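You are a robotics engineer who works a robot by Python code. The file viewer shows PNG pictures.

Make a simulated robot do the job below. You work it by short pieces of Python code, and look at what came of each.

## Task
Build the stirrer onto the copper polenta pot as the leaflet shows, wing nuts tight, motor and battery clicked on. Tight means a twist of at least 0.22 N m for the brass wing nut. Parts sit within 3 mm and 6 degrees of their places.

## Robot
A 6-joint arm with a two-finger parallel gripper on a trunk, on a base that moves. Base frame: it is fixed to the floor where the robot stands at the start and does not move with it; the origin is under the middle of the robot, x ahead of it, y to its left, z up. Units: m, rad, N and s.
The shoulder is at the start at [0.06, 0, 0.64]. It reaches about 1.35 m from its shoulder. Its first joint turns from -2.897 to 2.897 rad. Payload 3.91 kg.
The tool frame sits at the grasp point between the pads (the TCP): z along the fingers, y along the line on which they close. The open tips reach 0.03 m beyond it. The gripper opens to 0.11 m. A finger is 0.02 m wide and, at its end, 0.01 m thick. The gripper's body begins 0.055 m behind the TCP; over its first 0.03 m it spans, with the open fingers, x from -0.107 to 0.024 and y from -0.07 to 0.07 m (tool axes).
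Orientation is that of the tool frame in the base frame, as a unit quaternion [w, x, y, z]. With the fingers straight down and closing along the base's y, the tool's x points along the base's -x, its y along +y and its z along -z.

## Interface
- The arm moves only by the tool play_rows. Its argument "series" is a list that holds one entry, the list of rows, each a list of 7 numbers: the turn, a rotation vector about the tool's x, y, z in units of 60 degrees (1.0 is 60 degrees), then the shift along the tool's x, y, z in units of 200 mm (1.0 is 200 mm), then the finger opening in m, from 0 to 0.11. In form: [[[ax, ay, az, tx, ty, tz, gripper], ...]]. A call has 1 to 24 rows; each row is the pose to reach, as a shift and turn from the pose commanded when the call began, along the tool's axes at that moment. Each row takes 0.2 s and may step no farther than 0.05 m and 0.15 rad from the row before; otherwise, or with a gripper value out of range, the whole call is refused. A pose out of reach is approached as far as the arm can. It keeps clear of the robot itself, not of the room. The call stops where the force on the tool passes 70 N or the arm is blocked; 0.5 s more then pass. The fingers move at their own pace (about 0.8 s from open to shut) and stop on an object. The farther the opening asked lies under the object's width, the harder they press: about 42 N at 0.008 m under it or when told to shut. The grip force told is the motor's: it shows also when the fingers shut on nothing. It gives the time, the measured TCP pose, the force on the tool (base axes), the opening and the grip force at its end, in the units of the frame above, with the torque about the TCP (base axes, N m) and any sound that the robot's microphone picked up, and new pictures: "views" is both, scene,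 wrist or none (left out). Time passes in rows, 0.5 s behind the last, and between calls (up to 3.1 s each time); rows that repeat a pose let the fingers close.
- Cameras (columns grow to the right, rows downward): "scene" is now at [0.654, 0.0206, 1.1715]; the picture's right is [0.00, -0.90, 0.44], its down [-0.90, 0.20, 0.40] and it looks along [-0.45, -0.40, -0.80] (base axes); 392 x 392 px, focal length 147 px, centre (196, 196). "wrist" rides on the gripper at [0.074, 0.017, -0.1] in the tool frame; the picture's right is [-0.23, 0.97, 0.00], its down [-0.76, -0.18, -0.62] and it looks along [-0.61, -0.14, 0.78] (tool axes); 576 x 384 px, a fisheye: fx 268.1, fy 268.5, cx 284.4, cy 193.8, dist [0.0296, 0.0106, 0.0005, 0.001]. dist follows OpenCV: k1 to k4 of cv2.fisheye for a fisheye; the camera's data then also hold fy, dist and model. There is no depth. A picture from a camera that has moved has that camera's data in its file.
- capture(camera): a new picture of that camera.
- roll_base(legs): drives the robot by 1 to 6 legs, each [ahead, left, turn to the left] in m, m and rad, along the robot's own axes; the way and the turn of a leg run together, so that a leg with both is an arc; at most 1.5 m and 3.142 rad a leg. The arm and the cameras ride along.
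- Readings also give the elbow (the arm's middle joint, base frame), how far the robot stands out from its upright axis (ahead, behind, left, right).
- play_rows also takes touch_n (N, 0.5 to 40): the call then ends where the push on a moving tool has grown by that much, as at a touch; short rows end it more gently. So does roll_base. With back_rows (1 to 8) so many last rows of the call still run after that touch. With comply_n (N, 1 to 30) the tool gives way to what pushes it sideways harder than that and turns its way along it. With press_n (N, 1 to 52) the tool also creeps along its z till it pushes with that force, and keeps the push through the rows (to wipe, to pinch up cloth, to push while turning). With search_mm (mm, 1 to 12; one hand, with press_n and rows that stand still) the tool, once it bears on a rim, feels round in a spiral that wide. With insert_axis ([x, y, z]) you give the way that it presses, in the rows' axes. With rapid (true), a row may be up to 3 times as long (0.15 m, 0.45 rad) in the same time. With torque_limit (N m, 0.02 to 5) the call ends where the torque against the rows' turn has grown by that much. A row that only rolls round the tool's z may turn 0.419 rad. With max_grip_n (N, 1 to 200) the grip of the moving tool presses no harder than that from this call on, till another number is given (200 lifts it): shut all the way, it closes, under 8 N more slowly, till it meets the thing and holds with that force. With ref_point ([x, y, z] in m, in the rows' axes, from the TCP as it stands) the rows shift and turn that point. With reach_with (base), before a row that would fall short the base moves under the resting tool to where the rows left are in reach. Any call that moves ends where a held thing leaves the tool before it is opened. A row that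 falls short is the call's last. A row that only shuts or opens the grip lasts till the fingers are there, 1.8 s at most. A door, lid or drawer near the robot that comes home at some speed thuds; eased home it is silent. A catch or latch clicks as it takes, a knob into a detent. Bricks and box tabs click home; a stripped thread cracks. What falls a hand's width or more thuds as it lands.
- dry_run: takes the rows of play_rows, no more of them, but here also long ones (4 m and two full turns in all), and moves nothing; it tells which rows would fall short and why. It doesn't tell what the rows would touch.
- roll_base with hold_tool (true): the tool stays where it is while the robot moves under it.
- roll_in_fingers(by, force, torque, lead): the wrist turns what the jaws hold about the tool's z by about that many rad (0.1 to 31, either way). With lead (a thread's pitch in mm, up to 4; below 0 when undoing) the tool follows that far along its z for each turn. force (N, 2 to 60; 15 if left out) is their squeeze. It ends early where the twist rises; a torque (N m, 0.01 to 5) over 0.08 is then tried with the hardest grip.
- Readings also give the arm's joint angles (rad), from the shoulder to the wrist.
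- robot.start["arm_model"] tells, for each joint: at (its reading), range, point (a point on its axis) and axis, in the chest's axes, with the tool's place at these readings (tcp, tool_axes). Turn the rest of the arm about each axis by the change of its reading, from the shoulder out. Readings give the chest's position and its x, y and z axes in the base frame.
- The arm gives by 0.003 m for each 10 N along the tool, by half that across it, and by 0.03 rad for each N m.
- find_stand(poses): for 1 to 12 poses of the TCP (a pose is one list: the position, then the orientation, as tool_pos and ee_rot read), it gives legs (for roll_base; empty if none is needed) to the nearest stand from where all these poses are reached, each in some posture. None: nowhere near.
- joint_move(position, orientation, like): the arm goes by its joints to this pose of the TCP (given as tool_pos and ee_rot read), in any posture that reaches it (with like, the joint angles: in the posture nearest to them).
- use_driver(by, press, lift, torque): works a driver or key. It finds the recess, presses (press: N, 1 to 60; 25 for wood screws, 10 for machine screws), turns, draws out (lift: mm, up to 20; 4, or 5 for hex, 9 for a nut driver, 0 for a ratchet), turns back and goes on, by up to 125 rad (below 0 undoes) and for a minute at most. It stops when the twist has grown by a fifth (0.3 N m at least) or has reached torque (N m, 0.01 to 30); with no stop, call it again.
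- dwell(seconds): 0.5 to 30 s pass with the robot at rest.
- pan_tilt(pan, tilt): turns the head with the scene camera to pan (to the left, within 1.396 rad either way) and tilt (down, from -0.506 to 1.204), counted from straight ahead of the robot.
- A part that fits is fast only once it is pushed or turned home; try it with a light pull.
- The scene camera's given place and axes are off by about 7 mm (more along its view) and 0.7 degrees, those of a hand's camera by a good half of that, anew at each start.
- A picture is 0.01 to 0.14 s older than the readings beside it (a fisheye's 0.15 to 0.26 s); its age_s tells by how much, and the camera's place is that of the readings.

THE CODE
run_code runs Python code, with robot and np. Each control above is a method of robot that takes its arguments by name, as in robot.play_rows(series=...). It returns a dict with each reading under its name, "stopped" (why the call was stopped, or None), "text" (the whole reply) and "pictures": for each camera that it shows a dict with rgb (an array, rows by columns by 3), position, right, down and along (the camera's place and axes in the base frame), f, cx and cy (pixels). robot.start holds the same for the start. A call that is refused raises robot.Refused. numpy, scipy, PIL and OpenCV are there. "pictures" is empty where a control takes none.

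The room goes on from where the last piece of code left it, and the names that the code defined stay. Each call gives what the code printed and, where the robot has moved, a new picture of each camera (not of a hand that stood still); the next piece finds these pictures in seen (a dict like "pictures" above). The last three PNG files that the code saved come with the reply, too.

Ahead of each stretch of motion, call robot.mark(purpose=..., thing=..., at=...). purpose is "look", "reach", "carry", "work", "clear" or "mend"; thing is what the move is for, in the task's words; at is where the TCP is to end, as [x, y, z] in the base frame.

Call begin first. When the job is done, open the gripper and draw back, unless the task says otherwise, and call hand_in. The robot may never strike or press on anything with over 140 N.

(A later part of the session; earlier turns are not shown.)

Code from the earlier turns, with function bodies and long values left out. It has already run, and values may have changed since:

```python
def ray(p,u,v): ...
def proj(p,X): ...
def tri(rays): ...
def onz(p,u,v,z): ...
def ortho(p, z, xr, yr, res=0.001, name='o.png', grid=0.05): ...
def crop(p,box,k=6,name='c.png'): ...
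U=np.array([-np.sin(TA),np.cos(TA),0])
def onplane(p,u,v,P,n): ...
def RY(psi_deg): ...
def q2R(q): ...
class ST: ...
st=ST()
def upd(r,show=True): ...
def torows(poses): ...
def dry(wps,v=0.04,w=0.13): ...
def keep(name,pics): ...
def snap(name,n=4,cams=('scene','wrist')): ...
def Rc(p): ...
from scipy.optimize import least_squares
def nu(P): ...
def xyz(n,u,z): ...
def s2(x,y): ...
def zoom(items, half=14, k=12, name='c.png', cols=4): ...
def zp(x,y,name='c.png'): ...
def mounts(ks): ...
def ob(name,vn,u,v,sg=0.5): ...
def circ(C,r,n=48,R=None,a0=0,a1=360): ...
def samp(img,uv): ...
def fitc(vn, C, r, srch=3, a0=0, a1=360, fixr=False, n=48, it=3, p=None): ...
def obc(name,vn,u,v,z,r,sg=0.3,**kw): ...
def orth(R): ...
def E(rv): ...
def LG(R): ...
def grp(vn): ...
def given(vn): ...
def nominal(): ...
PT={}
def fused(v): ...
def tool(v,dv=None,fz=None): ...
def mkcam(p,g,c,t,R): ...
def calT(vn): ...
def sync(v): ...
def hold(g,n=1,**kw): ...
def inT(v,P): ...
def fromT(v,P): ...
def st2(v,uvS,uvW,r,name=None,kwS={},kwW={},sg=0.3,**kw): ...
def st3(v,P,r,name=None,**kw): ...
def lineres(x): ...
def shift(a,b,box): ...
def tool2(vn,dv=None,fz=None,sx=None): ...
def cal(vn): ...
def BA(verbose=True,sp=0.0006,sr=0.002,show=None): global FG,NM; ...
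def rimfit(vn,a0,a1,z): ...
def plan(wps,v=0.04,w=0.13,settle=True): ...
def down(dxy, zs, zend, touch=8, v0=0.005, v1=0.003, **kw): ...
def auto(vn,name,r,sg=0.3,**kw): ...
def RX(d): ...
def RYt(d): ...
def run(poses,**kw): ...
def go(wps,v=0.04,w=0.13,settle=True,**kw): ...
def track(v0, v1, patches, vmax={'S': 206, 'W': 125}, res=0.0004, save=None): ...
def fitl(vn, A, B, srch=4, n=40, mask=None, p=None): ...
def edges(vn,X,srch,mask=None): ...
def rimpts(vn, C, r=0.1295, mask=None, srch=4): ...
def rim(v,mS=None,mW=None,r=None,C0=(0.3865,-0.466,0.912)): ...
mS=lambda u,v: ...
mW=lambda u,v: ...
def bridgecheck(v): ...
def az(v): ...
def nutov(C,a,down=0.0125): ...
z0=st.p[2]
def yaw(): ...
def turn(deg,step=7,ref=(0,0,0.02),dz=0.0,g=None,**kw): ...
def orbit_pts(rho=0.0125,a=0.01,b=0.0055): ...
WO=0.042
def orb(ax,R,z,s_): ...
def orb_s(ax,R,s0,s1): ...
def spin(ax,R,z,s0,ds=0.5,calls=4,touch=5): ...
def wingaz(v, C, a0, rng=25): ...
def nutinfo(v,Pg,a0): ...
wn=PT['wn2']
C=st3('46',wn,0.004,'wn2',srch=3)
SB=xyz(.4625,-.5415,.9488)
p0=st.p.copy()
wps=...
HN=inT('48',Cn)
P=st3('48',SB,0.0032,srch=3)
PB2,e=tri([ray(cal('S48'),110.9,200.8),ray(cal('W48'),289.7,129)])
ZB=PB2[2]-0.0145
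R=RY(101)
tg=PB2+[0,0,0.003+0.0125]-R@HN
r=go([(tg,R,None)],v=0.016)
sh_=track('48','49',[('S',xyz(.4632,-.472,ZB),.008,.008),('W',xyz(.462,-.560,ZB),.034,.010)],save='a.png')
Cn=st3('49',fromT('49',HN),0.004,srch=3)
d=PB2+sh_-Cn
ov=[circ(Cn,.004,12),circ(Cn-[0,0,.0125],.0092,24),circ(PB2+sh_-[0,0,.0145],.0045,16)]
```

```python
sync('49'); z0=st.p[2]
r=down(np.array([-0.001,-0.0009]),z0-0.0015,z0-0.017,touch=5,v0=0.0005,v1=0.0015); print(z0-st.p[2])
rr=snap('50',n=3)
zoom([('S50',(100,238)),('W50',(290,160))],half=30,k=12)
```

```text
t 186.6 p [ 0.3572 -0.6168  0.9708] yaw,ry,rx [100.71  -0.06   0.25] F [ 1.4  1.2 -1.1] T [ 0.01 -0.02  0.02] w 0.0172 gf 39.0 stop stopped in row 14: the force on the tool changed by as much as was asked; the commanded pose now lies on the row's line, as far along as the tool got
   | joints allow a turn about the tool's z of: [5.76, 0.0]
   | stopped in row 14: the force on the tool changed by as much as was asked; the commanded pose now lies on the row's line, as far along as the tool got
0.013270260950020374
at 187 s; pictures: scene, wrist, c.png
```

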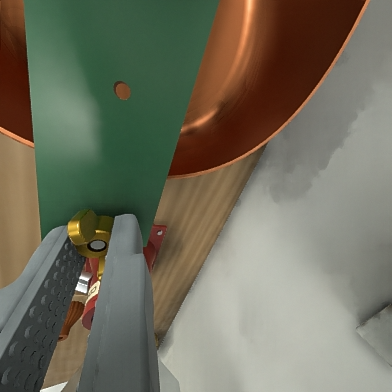

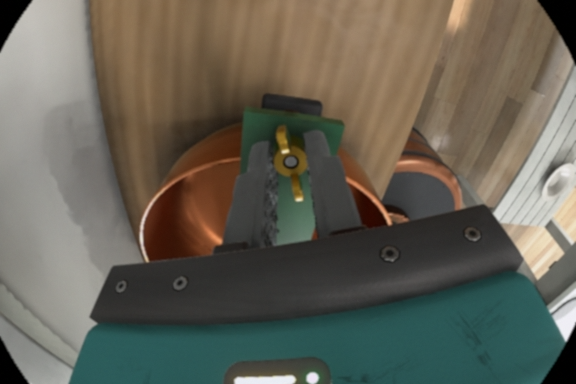

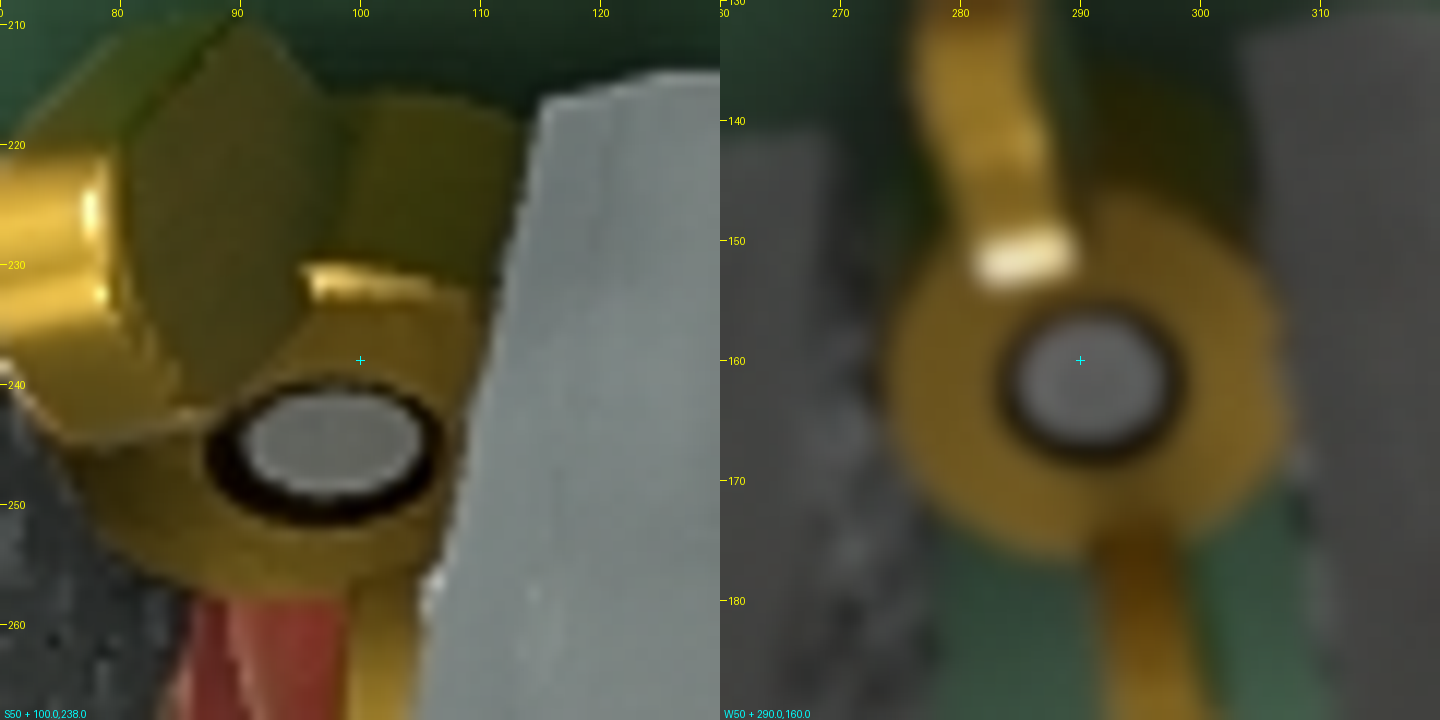

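```python
robot.mark(purpose="work",thing="second brass wing nut",at=[float(x) for x in st.p])
r=turn(33,ref=(-0.0007,0.0001,0.02),press_n=4,torque_limit=0.3)
rr=snap('51',n=2); AX=st3('51',fromT('51',[-0.0007,0,0.02]),0.0031,srch=2); sync('51')
RO=RY(85); ZO=st.p[2]+0.001; p0=st.p.copy(); y0=yaw()
ps=[(p0+[0,0,.001],st.R,0.028)]
for i in (1,2,3): ps.append((p0+(orb(AX,RO,ZO,0)-p0)*i/3,RY(y0+(85-y0)*i/3),WO))
r=run(ps)
sO,hit=spin(AX,RO,ZO,0,ds=0.8,calls=3); print(sO,hit)
if not hit: sO,hit=spin(AX,RO,ZO,sO,ds=0.5,calls=2); print(sO,hit)
rr=snap('52',n=4)
zoom([('S52',AX),('W52',AX)],half=56,k=7)
```

```text
t 188.1 p [ 0.3568 -0.6167  0.9707] yaw,ry,rx [67.83  0.   -0.  ] F [-0.1  3.4  3. ] T [ 0.03 -0.06  0.02] w 0.0172 gf 39.8 stop None
   | joints allow a turn about the tool's z of: [5.236, -0.698]
None C [ 0.357  -0.6168  0.9513] nu [ 0.4625 -0.5422  0.9513] tool [-0.0004 -0.0002  0.0198] gap 0.0003 r 0.0031 0.0031 rms 0.14 0.12 [ 99.9 246.4] [291.  161.9]
t 190.1 p [ 0.3488 -0.6162  0.97  ] yaw,ry,rx [84.89  0.25 -0.07] F [0.2 0.6 0.4] T [0.02 0.04 0.  ] w 0.0421 gf 0.0 stop None
   | joints allow a turn about the tool's z of: [5.585, -0.349]
t 195.4 p [ 0.34   -0.5923  0.9689] yaw,ry,rx [84.73  0.33 -0.15] F [-2.2  0.1  0.2] T [ 0.    0.05 -0.02] w 0.0417 gf 0.1 stop None
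   | joints allow a turn about the tool's z of: [5.585, -0.349]
t 200.7 p [ 0.3137 -0.5992  0.9699] yaw,ry,rx [84.89 -0.08 -0.08] F [-0.3  0.4  0.4] T [-0.04 -0.02  0.  ] w 0.042 gf 0.0 stop None
   | joints allow a turn about the tool's z of: [5.585, -0.349]
t 205.9 p [ 0.3124 -0.6283  0.9701] yaw,ry,rx [84.73 -0.08 -0.08] F [ 0.3 -0.9  0.8] T [-0.01  0.01 -0.03] w 0.0421 gf 0.0 stop None
   | joints allow a turn about the tool's z of: [5.585, -0.349]
2.4000000000000004 False
t 211.3 p [ 0.3478 -0.6006  0.9693] yaw,ry,rx [84.97 -0.16 -0.01] F [-2.   2.3 -0.9] T [0.06 0.   0.06] w 0.0421 gf 0.1 stop None
   | joints allow a turn about the tool's z of: [5.585, -0.349]
t 214.7 p [ 0.3421 -0.637   0.9705] yaw,ry,rx [84.89 -0.24 -0.09] F [ 0.9 -0.5  0. ] T [-0.01  0.    0.02] w 0.0423 gf 0.1 stop stopped in row 15: the force on the tool changed by as much as was asked; the commanded pose now lies on the row's line, as far along as the tool got
   | joints allow a turn about the tool's z of: [5.585, -0.349]
   | stopped in row 15: the force on the tool changed by as much as was asked; the commanded pose now lies on the row's line, as far along as the tool got
3.1573934837092734 True
at 215 s; pictures: scene, wrist, c.png
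```

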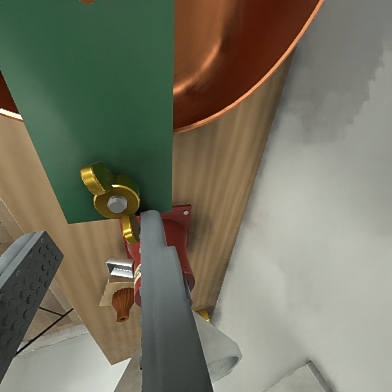

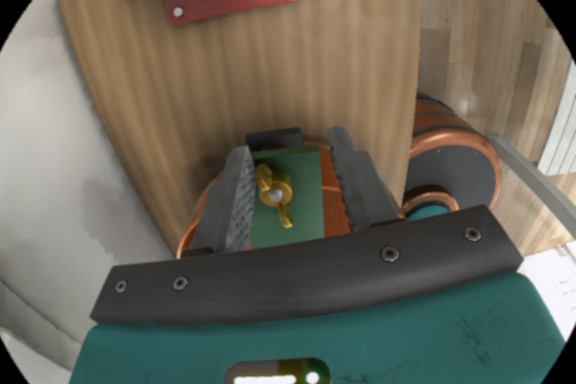

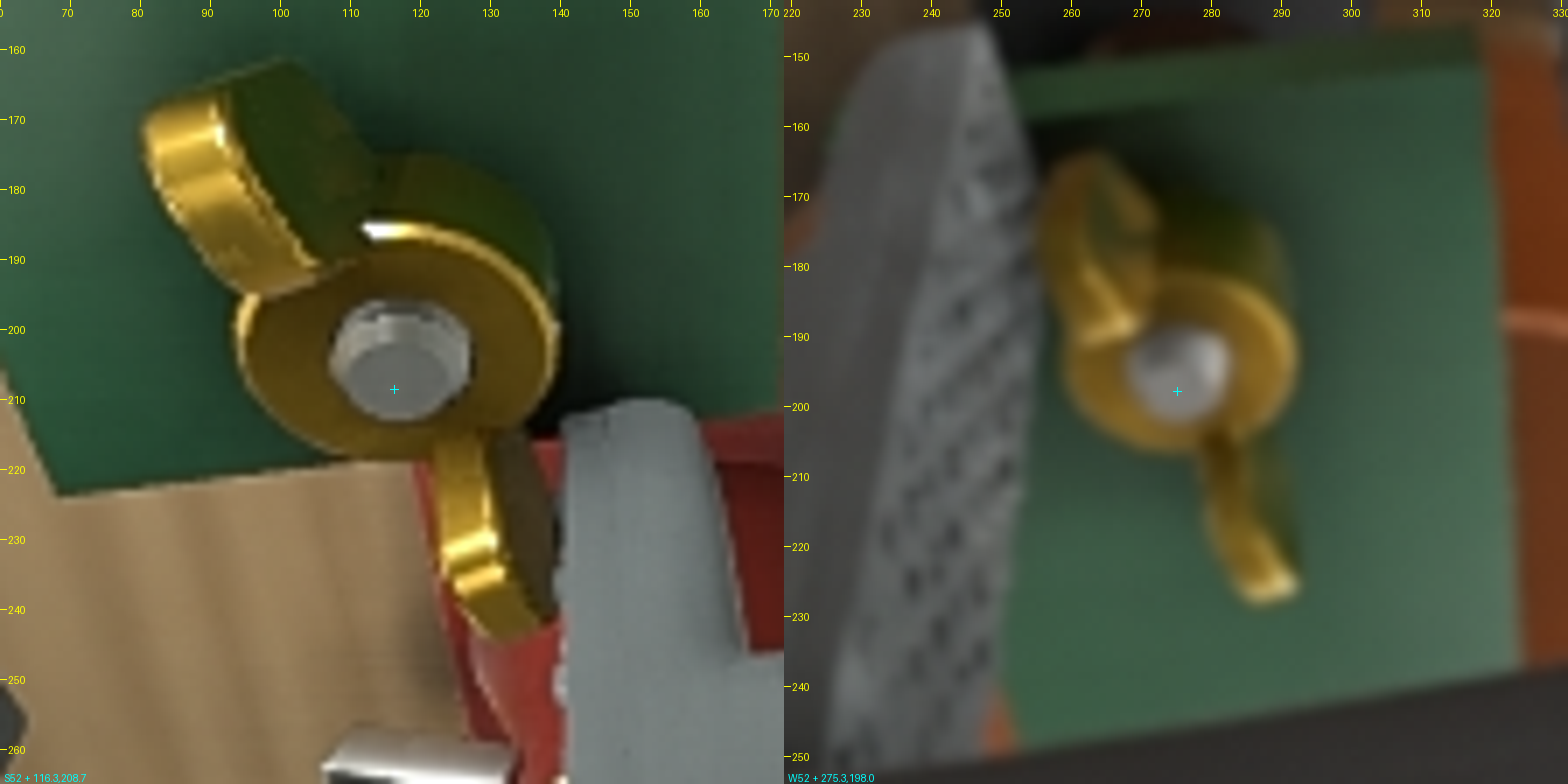

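```python
Pc,wa=nutinfo('52',AX-[0,0,.001],97)
sync('52'); p0=st.p.copy(); y0=yaw(); y1=100; tg=np.array([Pc[0],Pc[1],Pc[2]+0.0178])
ps=[(p0+(tg-p0)*a,RY(y0+(y1-y0)*b),g) for a,b,g in [(.25,.2,.042),(.65,.6,.042),(.95,.95,.036),(1,1,.028)]]
r=run(ps)
rr=snap('53',n=3); Pc,wa=nutinfo('53',Pc,97); off=inT('53',Pc)
assert np.linalg.norm(off[:2])<0.002
sync('53')
r=run([(st.p+0.6*np.r_[(Pc-st.p)[:2],0],st.R,0.0)])
r=turn(31,step=1.3,ref=(0.4*off[0],0,0.02),torque_limit=0.38)
rr=snap('54',n=3); Pc,wa2=nutinfo('54',Pc,yaw())
zoom([('S54',Pc),('W54',Pc)],half=56,k=7)
```

```text
None C [ 0.3571 -0.617   0.9502] nu [ 0.4626 -0.5424  0.9502] tool [-0.0212 -0.014   0.0201] gap 0.0 r 0.0031 0.0041 rms 0.12 0.24 [117.  207.7] [275.1 196.4]
wing az 93.6 rel 8.7
t 215.8 p [ 0.3588 -0.6174  0.9678] yaw,ry,rx [100.3   0.   -0. ] F [-0.5  0.5  0. ] T [-0.03 -0.01  0.  ] w 0.0277 gf 0.0 stop None
   | joints allow a turn about the tool's z of: [5.76, 0.0]
None C [ 0.3572 -0.6167  0.9499] nu [ 0.4626 -0.542   0.9499] tool [-0.0006  0.0008  0.0176] gap 0.0005 r 0.0031 0.0039 rms 0.2 0.28 [ 94.5 250.3] [291.6 163.8]
wing az 98.0 rel -2.3
t 216.4 p [ 0.3584 -0.6177  0.9679] yaw,ry,rx [100.3    0.16  -0.01] F [-0.9 -0.3  0.4] T [ 0.04 -0.02 -0.03] w 0.0171 gf 41.9 stop None
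   | joints allow a turn about the tool's z of: [5.76, 0.0]
t 225.1 p [ 0.3574 -0.6165  0.9673] yaw,ry,rx [69.8   0.07  0.09] F [2.6 0.3 1.5] T [ 0.05 -0.05  0.32] w 0.0176 gf 42.3 stop None
   | joints allow a turn about the tool's z of: [5.236, -0.524]
None C [ 0.3573 -0.6164  0.9509] nu [ 0.4627 -0.5418  0.9509] tool [-0.0003 -0.0001  0.0167] gap 0.0002 r 0.0031 0.0032 rms 0.21 0.19 [ 98.4 251.5] [291.1 164.9]
wing az 79.8 rel 10.0
at 225 s; pictures: scene, wrist, c.png
```

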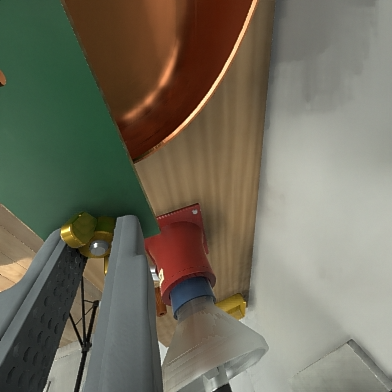

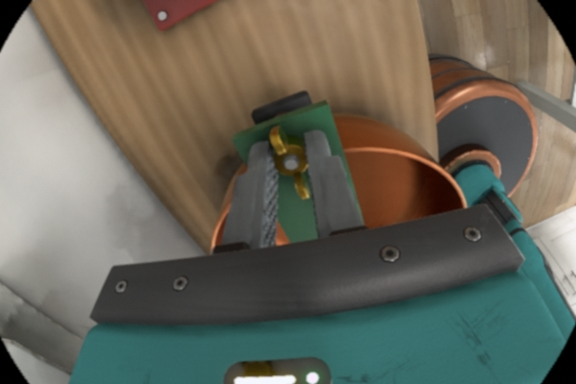

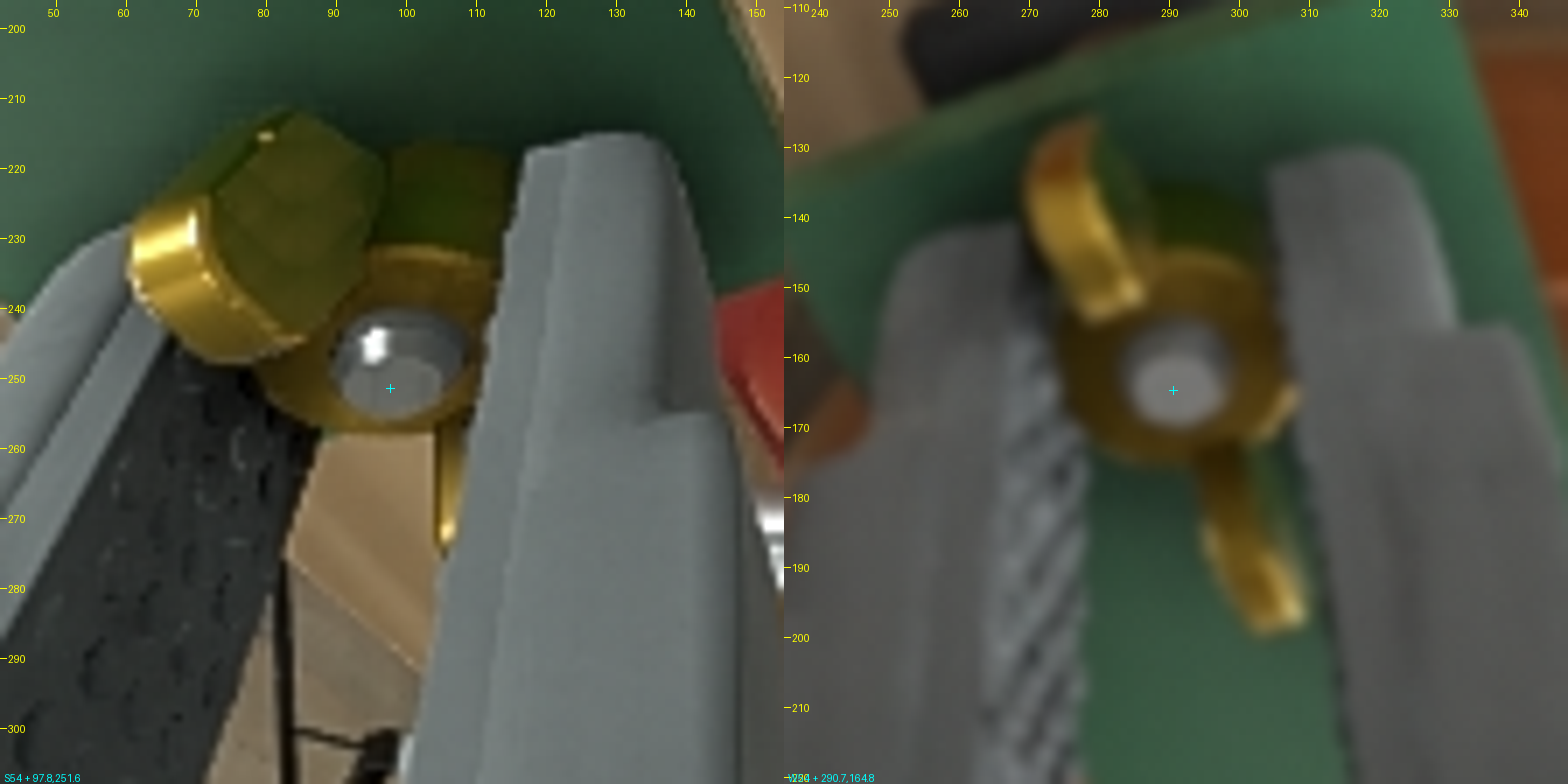

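```python
robot.mark(purpose="clear",thing="second brass wing nut",at=[float(st.p[0]),float(st.p[1]),1.0])
sync('54'); p0=st.p.copy(); oc=xyz(.5405,.1778,.832)
r=hold(0.034)
robot.mark(purpose="reach",thing="orange coupling",at=[float(oc[0]),float(oc[1]),0.848])
r=go([(p0+[-0.002,0,0.035],RY(74),None),(xyz(.45,-.46,1.02),RY(84),None),(xyz(.445,-.22,1.02),RY(88),None),(xyz(.465,-.01,.99),None,None),(xyz(.535,.165,.94),None,None),([oc[0],oc[1],0.885],RY(88),0.034)],v=0.043)
rr=snap('55',n=4)
C=st3('55',oc,0.0053,'orange0',srch=3)
ov=[circ(C,.0053,12),circ(C,.0115,24),circ(C-[0,0,.021],.0115,24)]
zoom([('S55',C,ov),('W55',C,ov),('S46',C),('S33',(275,10))],half=34,k=11,cols=2)
```

```text
t 225.9 p [ 0.3566 -0.617   0.9689] yaw,ry,rx [69.06  0.22  0.12] F [ 0.4 -0.8  1.2] T [-0.01  0.02 -0.04] w 0.0335 gf 0.0 stop None
   | mean force: [1.05, -0.01, 0.54]
   | joints allow a turn about the tool's z of: [5.236, -0.524]
t 231.3 p [0.5633 0.0776 0.8826] yaw,ry,rx [88.06 -0.16  0.16] F [-0.2 -1.2  0.2] T [ 0.01  0.04 -0.01] w 0.0335 gf 0.1 stop None
   | joints allow a turn about the tool's z of: [4.363, -1.571]
orange0 C [0.5623 0.0777 0.8301] nu [0.539  0.1779 0.8301] tool [0.0002 0.0007 0.0525] gap 0.0001 r 0.0056 0.0053 rms 0.21 0.18 [108.2 210.6] [290.2 133.4]
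at 231 s; pictures: scene, wrist, c.png
```

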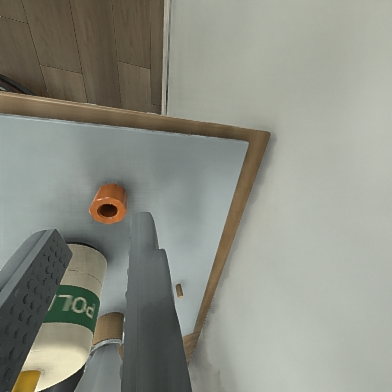

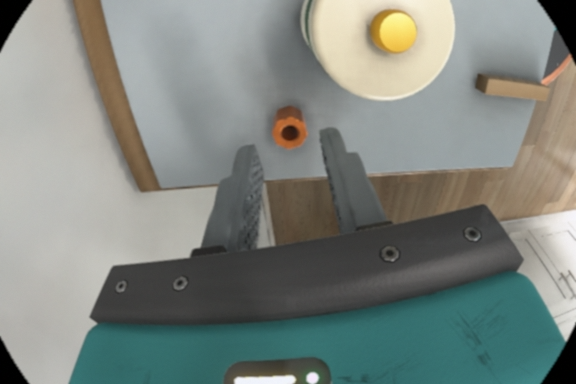

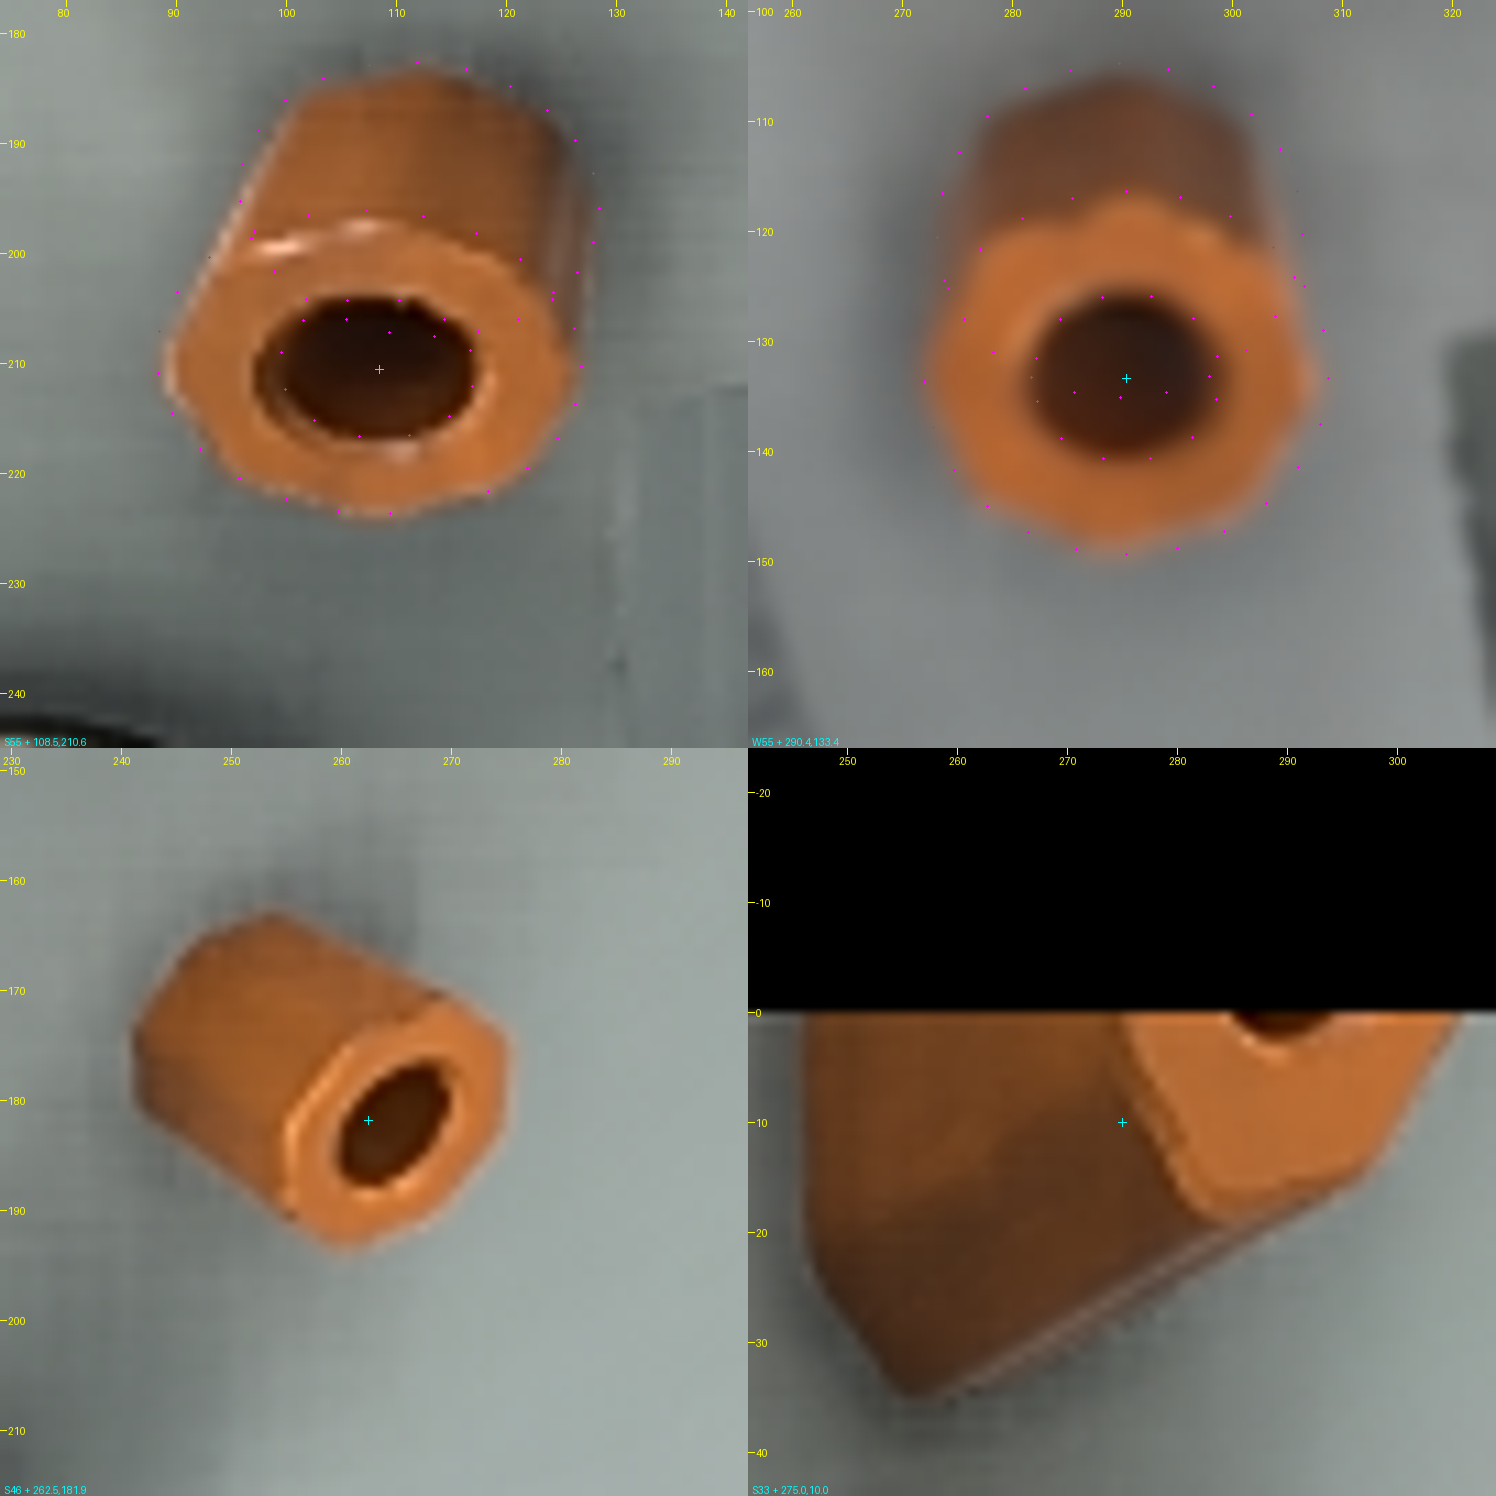

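```python
auto('W55','knob0',.007,srch=4)
sync('55')
r=go([(C+[0,0,0.0185],RY(88),0.034)],v=0.016,settle=False)
r=hold(0.012)
assert 0.019<st.w<0.024
ax=xyz(.4637,-.3885,.9605)
robot.mark(purpose="carry",thing="orange coupling",at=[float(ax[0]),float(ax[1]),0.973])
p0=st.p.copy()
r=go([(p0+[0,0,0.07],None,None),(xyz(.52,.12,.98),None,None),(xyz(.455,-.02,1.015),None,None),(xyz(.455,-.3,1.04),None,None),(ax+[0,0,0.033+0.0385],RY(88),None)],v=0.04)
rr=snap('56',n=4)
Co=st3('56',fromT('56',[0,0,.0185]),0.0055,srch=5); HO=inT('56',Co)
P=st3('56',ax,0.0032,srch=3)
ov=[circ(Co,.0055,12),circ(Co,.011,24),circ(Co-[0,0,.02],.011,24),circ(P,.0032,12)]
zoom([('S56',(105,222),ov),('W56',(290,142),ov)],half=50,k=8)
```

```text
knob0 W55 d [ 2.51 -2.01] r 0.0068 rms 0.15
t 232.4 p [0.5626 0.0778 0.8494] yaw,ry,rx [87.81  0.09 -0.4 ] F [ 0.5  0.  -0.8] T [-0.02  0.02  0.01] w 0.0335 gf 0.0 stop None
   | joints allow a turn about the tool's z of: [4.363, -1.571]
t 232.9 p [0.5627 0.0791 0.85  ] yaw,ry,rx [87.81  0.09 -0.4 ] F [0.5 0.2 0.5] T [ 0.    0.   -0.03] w 0.0206 gf 38.1 stop None
   | mean force: [-0.22, -0.07, 0.7]
   | joints allow a turn about the tool's z of: [4.363, -1.571]
t 238.1 p [ 0.3892 -0.4709  1.028 ] yaw,ry,rx [88.22 -0.01  0.32] F [ 0.4 -0.2  0.4] T [0.   0.01 0.  ] w 0.0206 gf 37.7 stop None
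   | joints allow a turn about the tool's z of: [5.411, -0.349]
None C [ 0.3887 -0.4694  1.0098] nu [ 0.4671 -0.3915  1.0098] tool [-0.0006  0.0001  0.0183] gap 0.0 r 0.0054 0.0052 rms 0.2 0.15 [ 97.7 248.6] [291.2 163.6]
None C [ 0.3852 -0.4661  0.9589] nu [ 0.463  -0.3889  0.9589] tool [-0.0036  0.0038  0.0693] gap 0.001 r 0.003 0.003 rms 0.18 0.34 [107.6 195. ] [296.9 127. ]
at 238 s; pictures: scene, wrist, c.png
```

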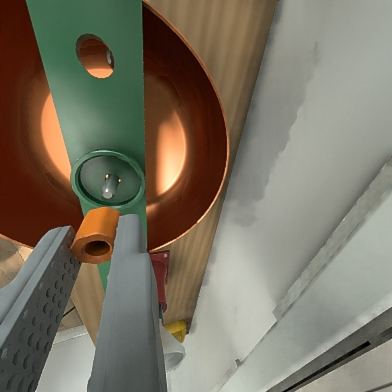

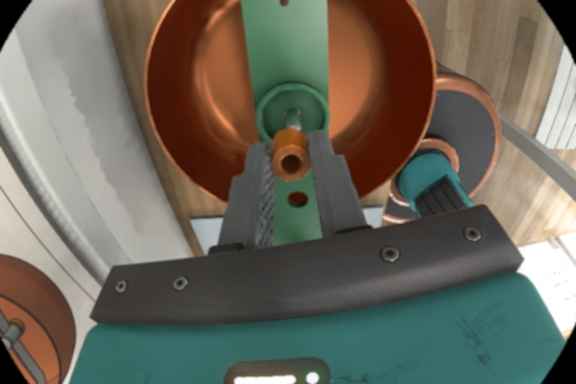

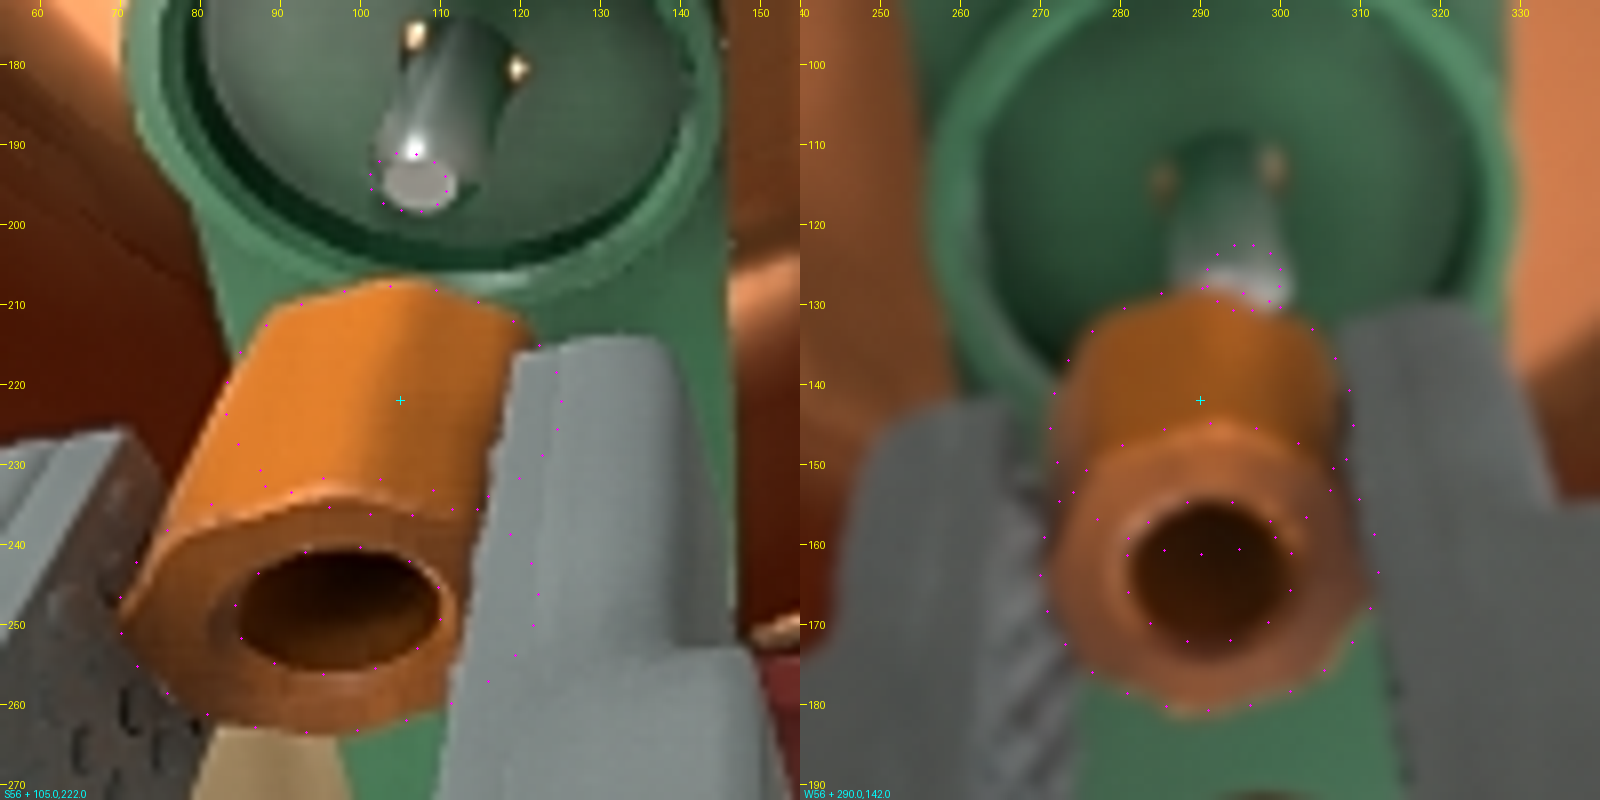

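```python
def joint(v,C,r,mS=None,mW=None,srch=3,fixr=False,n=120,verbose=True):
    # one level circle fitted to its edge in both cameras
    x=np.r_[C,r]
    for it in range(3):
        D=[]
        for c,m in (('S',mS),('W',mW)):
            p,img,uv,nn,ss,Q=edges(c+v,circ(x[:3],x[3],n),srch if it==0 else 1.5); h,w=img.shape[:2]
            g=np.linalg.norm(samp(img,Q+0.6*nn[:,None])-samp(img,Q-0.6*nn[:,None]),axis=-1); j=g.argmax(1)
            ok=(j>0)&(j<len(ss)-1)&(g.max(1)>3)&(uv[:,0]>4)&(uv[:,1]>4)&(uv[:,0]<w-4)&(uv[:,1]<h-4)
            if m: ok&=m(uv[:,0],uv[:,1])
            D.append((np.array([ray(p,*q)[1] for q in Q[np.arange(n),j][ok]]),p['position']))
        def f(x): return np.concatenate([(np.linalg.norm((o+d*((x[2]-o[2])/d[:,2])[:,None])[:,:2]-x[:2],axis=1)-x[3])*1e3 for d,o in D if len(d)]+[[(x[3]-r)*(3e5 if fixr else 0)]])
        o_=least_squares(f,x,loss='soft_l1',f_scale=0.15,x_scale=1e-3); x=o_.x
    if verbose: print('joint',v,x,nu(x[:3]),'tool',inT(v,x[:3]),'med',np.median(abs(o_.fun)).round(2),[len(d) for d,o in D])
    return x
mS1=lambda u,v:v<204; mW1=lambda u,v:v<126
rg=joint('56',xyz(.4637,-.3885,.940),0.028,mS1,mW1)
P=onz(cal('S56'),107.6,195,0.9602); print(P,nu(P),P-Co)
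sync('56'); R=RY(88); tg=P+[0,0,0.003+0.020]-R@HO; PS_=P.copy()
r=go([(tg,R,None)],v=0.016)
rr=snap('57',n=4)
rg2=joint('57',rg[:3],rg[3],mS1,mW1,fixr=True)
sh_=track('56','57',[('S',xyz(.4637,-.372,.939),.034,.016),('W',xyz(.4637,-.408,.939),.034,.014)],vmax={'S':204,'W':126},save='a.png')
Co=st3('57',fromT('57',HO),0.0055,srch=3); print(PS_+sh_-Co,PS_+(rg2-rg)[:3]-Co)
ov=[circ(Co,.0055,12),circ(Co-[0,0,.02],.011,24),circ(rg2[:3],rg2[3],48),circ(PS_+sh_-[0,0,.0255],.005,16)]
zoom([('S57',(108,205),ov),('W57',(290,135),ov)],half=56,k=7)
```

```text
joint 56 [ 0.3868 -0.4646  0.9422  0.0277] [ 0.4643 -0.3872  0.9422] tool [-0.005   0.0022  0.086 ] med 0.21 [84, 64]
[ 0.3865 -0.4658  0.9602] [ 0.4643 -0.3883  0.9602] [-0.0022  0.0036 -0.0496]
t 239.2 p [ 0.387  -0.4661  1.0019] yaw,ry,rx [88.22  0.16 -0.16] F [-0.3 -0.8 -0.9] T [0.01 0.01 0.01] w 0.0206 gf 37.8 stop None
   | joints allow a turn about the tool's z of: [5.411, -0.524]
joint 57 [ 0.3866 -0.4653  0.9399  0.0277] [ 0.4642 -0.3879  0.9399] tool [-0.0008  0.0003  0.0622] med 0.14 [52, 54]
  track S dn,du [0.0004 0.0003] err 0.44 frac 0.97
  track W dn,du [-0.0002 -0.0013] err 0.126 frac 1.0
shift [-0.0002 -0.0006 -0.0021] nu [-0.0001 -0.0006 -0.0021]
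None C [ 0.3869 -0.4654  0.9839] nu [ 0.4645 -0.3879  0.9839] tool [-0.0006  0.0001  0.0183] gap 0.0 r 0.0054 0.0052 rms 0.18 0.18 [ 97.7 248.6] [291.2 163.6]
[-0.0005 -0.001  -0.0258] [-0.0005 -0.001  -0.0259]
at 239 s; pictures: scene, wrist, a.png, c.png
```

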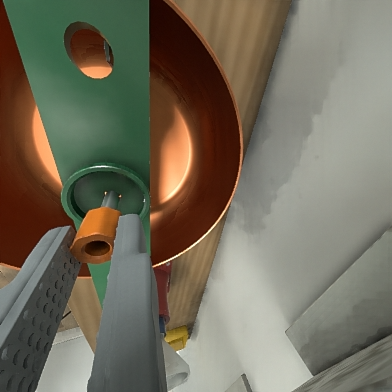

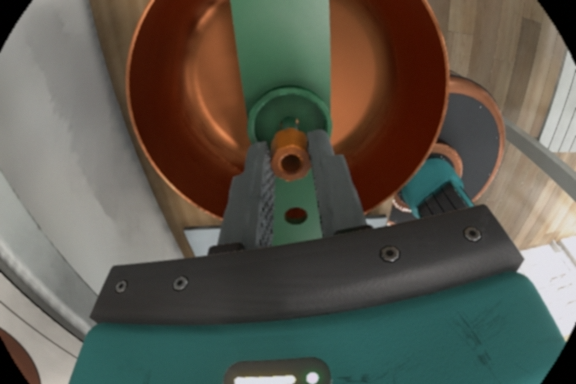

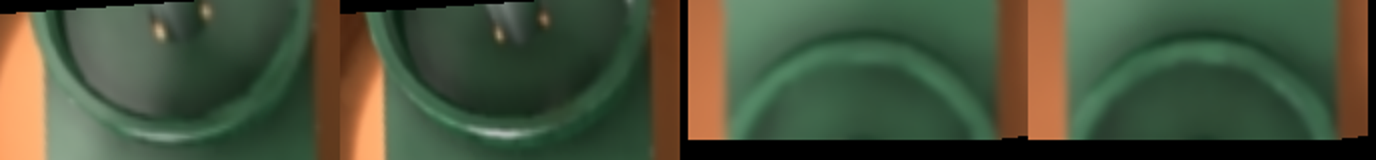

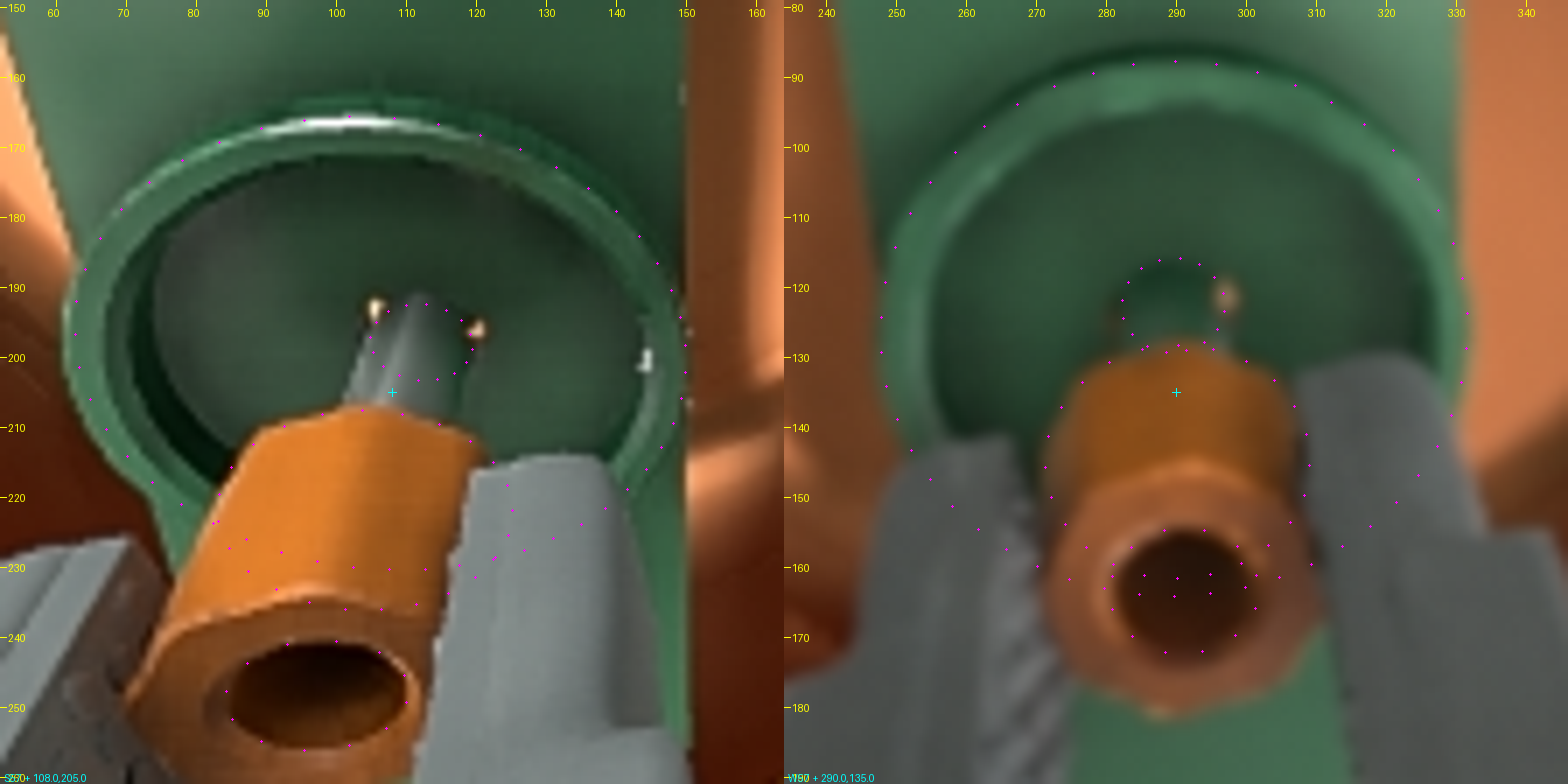

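```python
sync('57'); z0=st.p[2]
r=down(np.array([-0.0004,-0.0002]),z0-0.004,z0-0.034,touch=7,v0=0.002,v1=0.0028); print(z0-st.p[2])
rr=snap('58',n=3)
rg3=joint('58',rg2[:3],rg[3],mS1,mW1,fixr=True); print(fromT('58',HO)-rg3[:3])
zoom([('S58',(100,232)),('W58',(290,152))],half=56,k=7)
```

```text
t 242.7 p [ 0.3867 -0.4655  0.9729] yaw,ry,rx [88.22  0.08 -0.24] F [-0.3 -1.1  2. ] T [-0.04  0.    0.  ] w 0.0206 gf 37.9 stop stopped in row 14: the force on the tool changed by as much as was asked; the commanded pose now lies on the row's line, as far along as the tool got
   | joints allow a turn about the tool's z of: [5.411, -0.524]
   | stopped in row 14: the force on the tool changed by as much as was asked; the commanded pose now lies on the row's line, as far along as the tool got
0.029244174964419556
joint 58 [ 0.3867 -0.4651  0.9403  0.0277] [ 0.4643 -0.3877  0.9403] tool [-0.0005  0.0001  0.0334] med 0.11 [33, 36]
[0.     0.0002 0.0151]
at 243 s; pictures: scene, wrist, c.png
```

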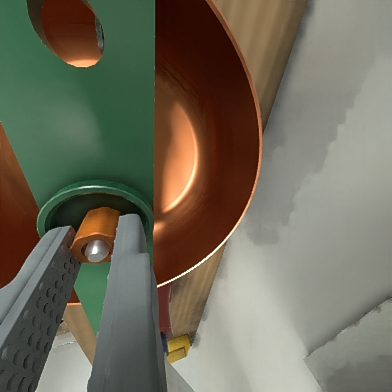

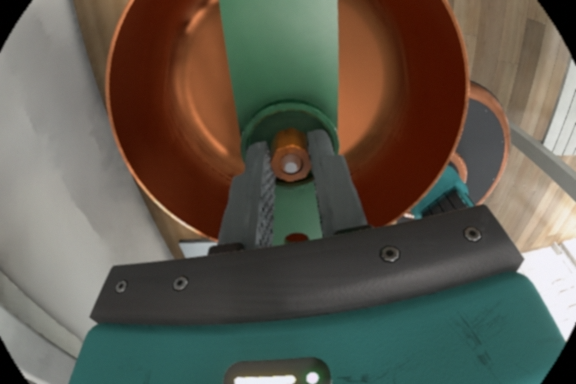

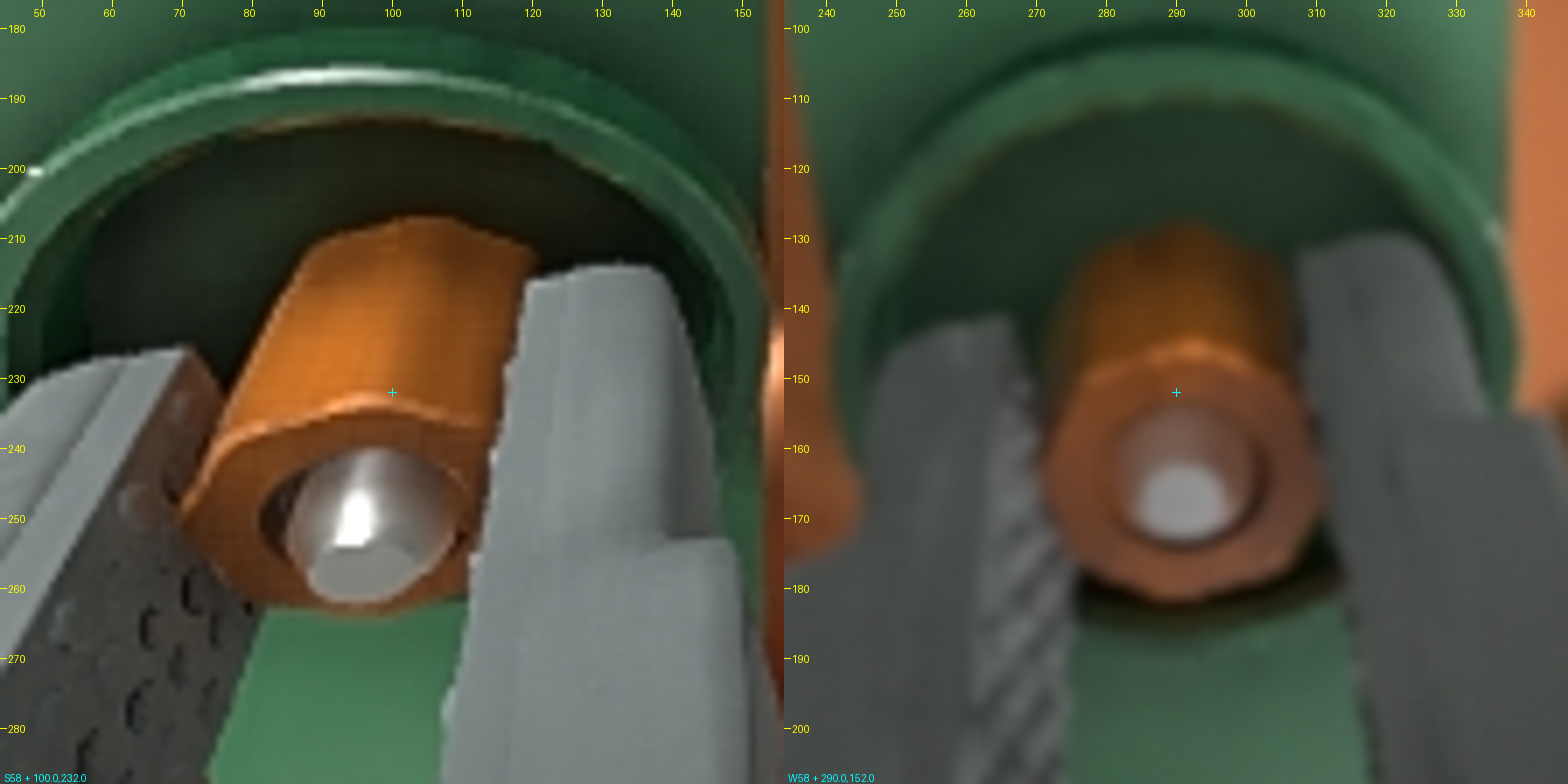

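```python
RING=rg3[:3].copy()
robot.mark(purpose="clear",thing="orange coupling",at=[float(st.p[0]),float(st.p[1]),1.01])
sync('58'); p0=st.p.copy(); mk=PT['knob0']
r=hold(0.034)
robot.mark(purpose="reach",thing="motor",at=[float(mk[0]),float(mk[1]),0.872])
r=go([(p0+[0,0,0.035],None,0.036),(xyz(.455,-.3,1.025),None,0.045),(xyz(.46,-.03,1.01),None,0.07),(xyz(.497,.105,.965),None,0.074),([mk[0],mk[1],0.935],RY(88),0.074)],v=0.04)
rr=snap('59',n=4)
K=st3('59',mk,0.007,'knob0',srch=4)
ov=[circ(K,.007,12),circ(K-[0,0,.01],.008,12),circ(K-[0,0,.013],.028,36),circ(K-[0,0,.073],.028,36),circ(K-[0,0,.079],.023,36)]
zoom([('S59',K-[0,0,.03],ov),('W59',K-[0,0,.03],ov),('S46',K-[0,0,.04],ov),('S26',K-[0,0,.04],ov)],half=76,k=5,cols=2)
```

```text
t 243.2 p [ 0.3867 -0.4654  0.9724] yaw,ry,rx [88.22  0.16 -0.16] F [ 1.  -0.3  0.2] T [-0.02 -0.03  0.02] w 0.0337 gf 0.1 stop None
   | mean force: [0.29, 0.16, 1.1]
   | joints allow a turn about the tool's z of: [5.411, -0.524]
t 247.9 p [0.5111 0.0206 0.9377] yaw,ry,rx [87.73  0.   -0.  ] F [ 1.1 -0.2 -0.6] T [-0.03  0.02 -0.01] w 0.0745 gf 0.1 stop None
   | joints allow a turn about the tool's z of: [4.363, -1.396]
knob0 C [0.5106 0.0215 0.8897] nu [0.4984 0.1133 0.8897] tool [-0.0003  0.0005  0.0476] gap 0.0001 r 0.0074 0.0067 rms 0.26 0.22 [107.2 214.3] [290.3 137.6]
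at 248 s; pictures: scene, wrist, c.png
```

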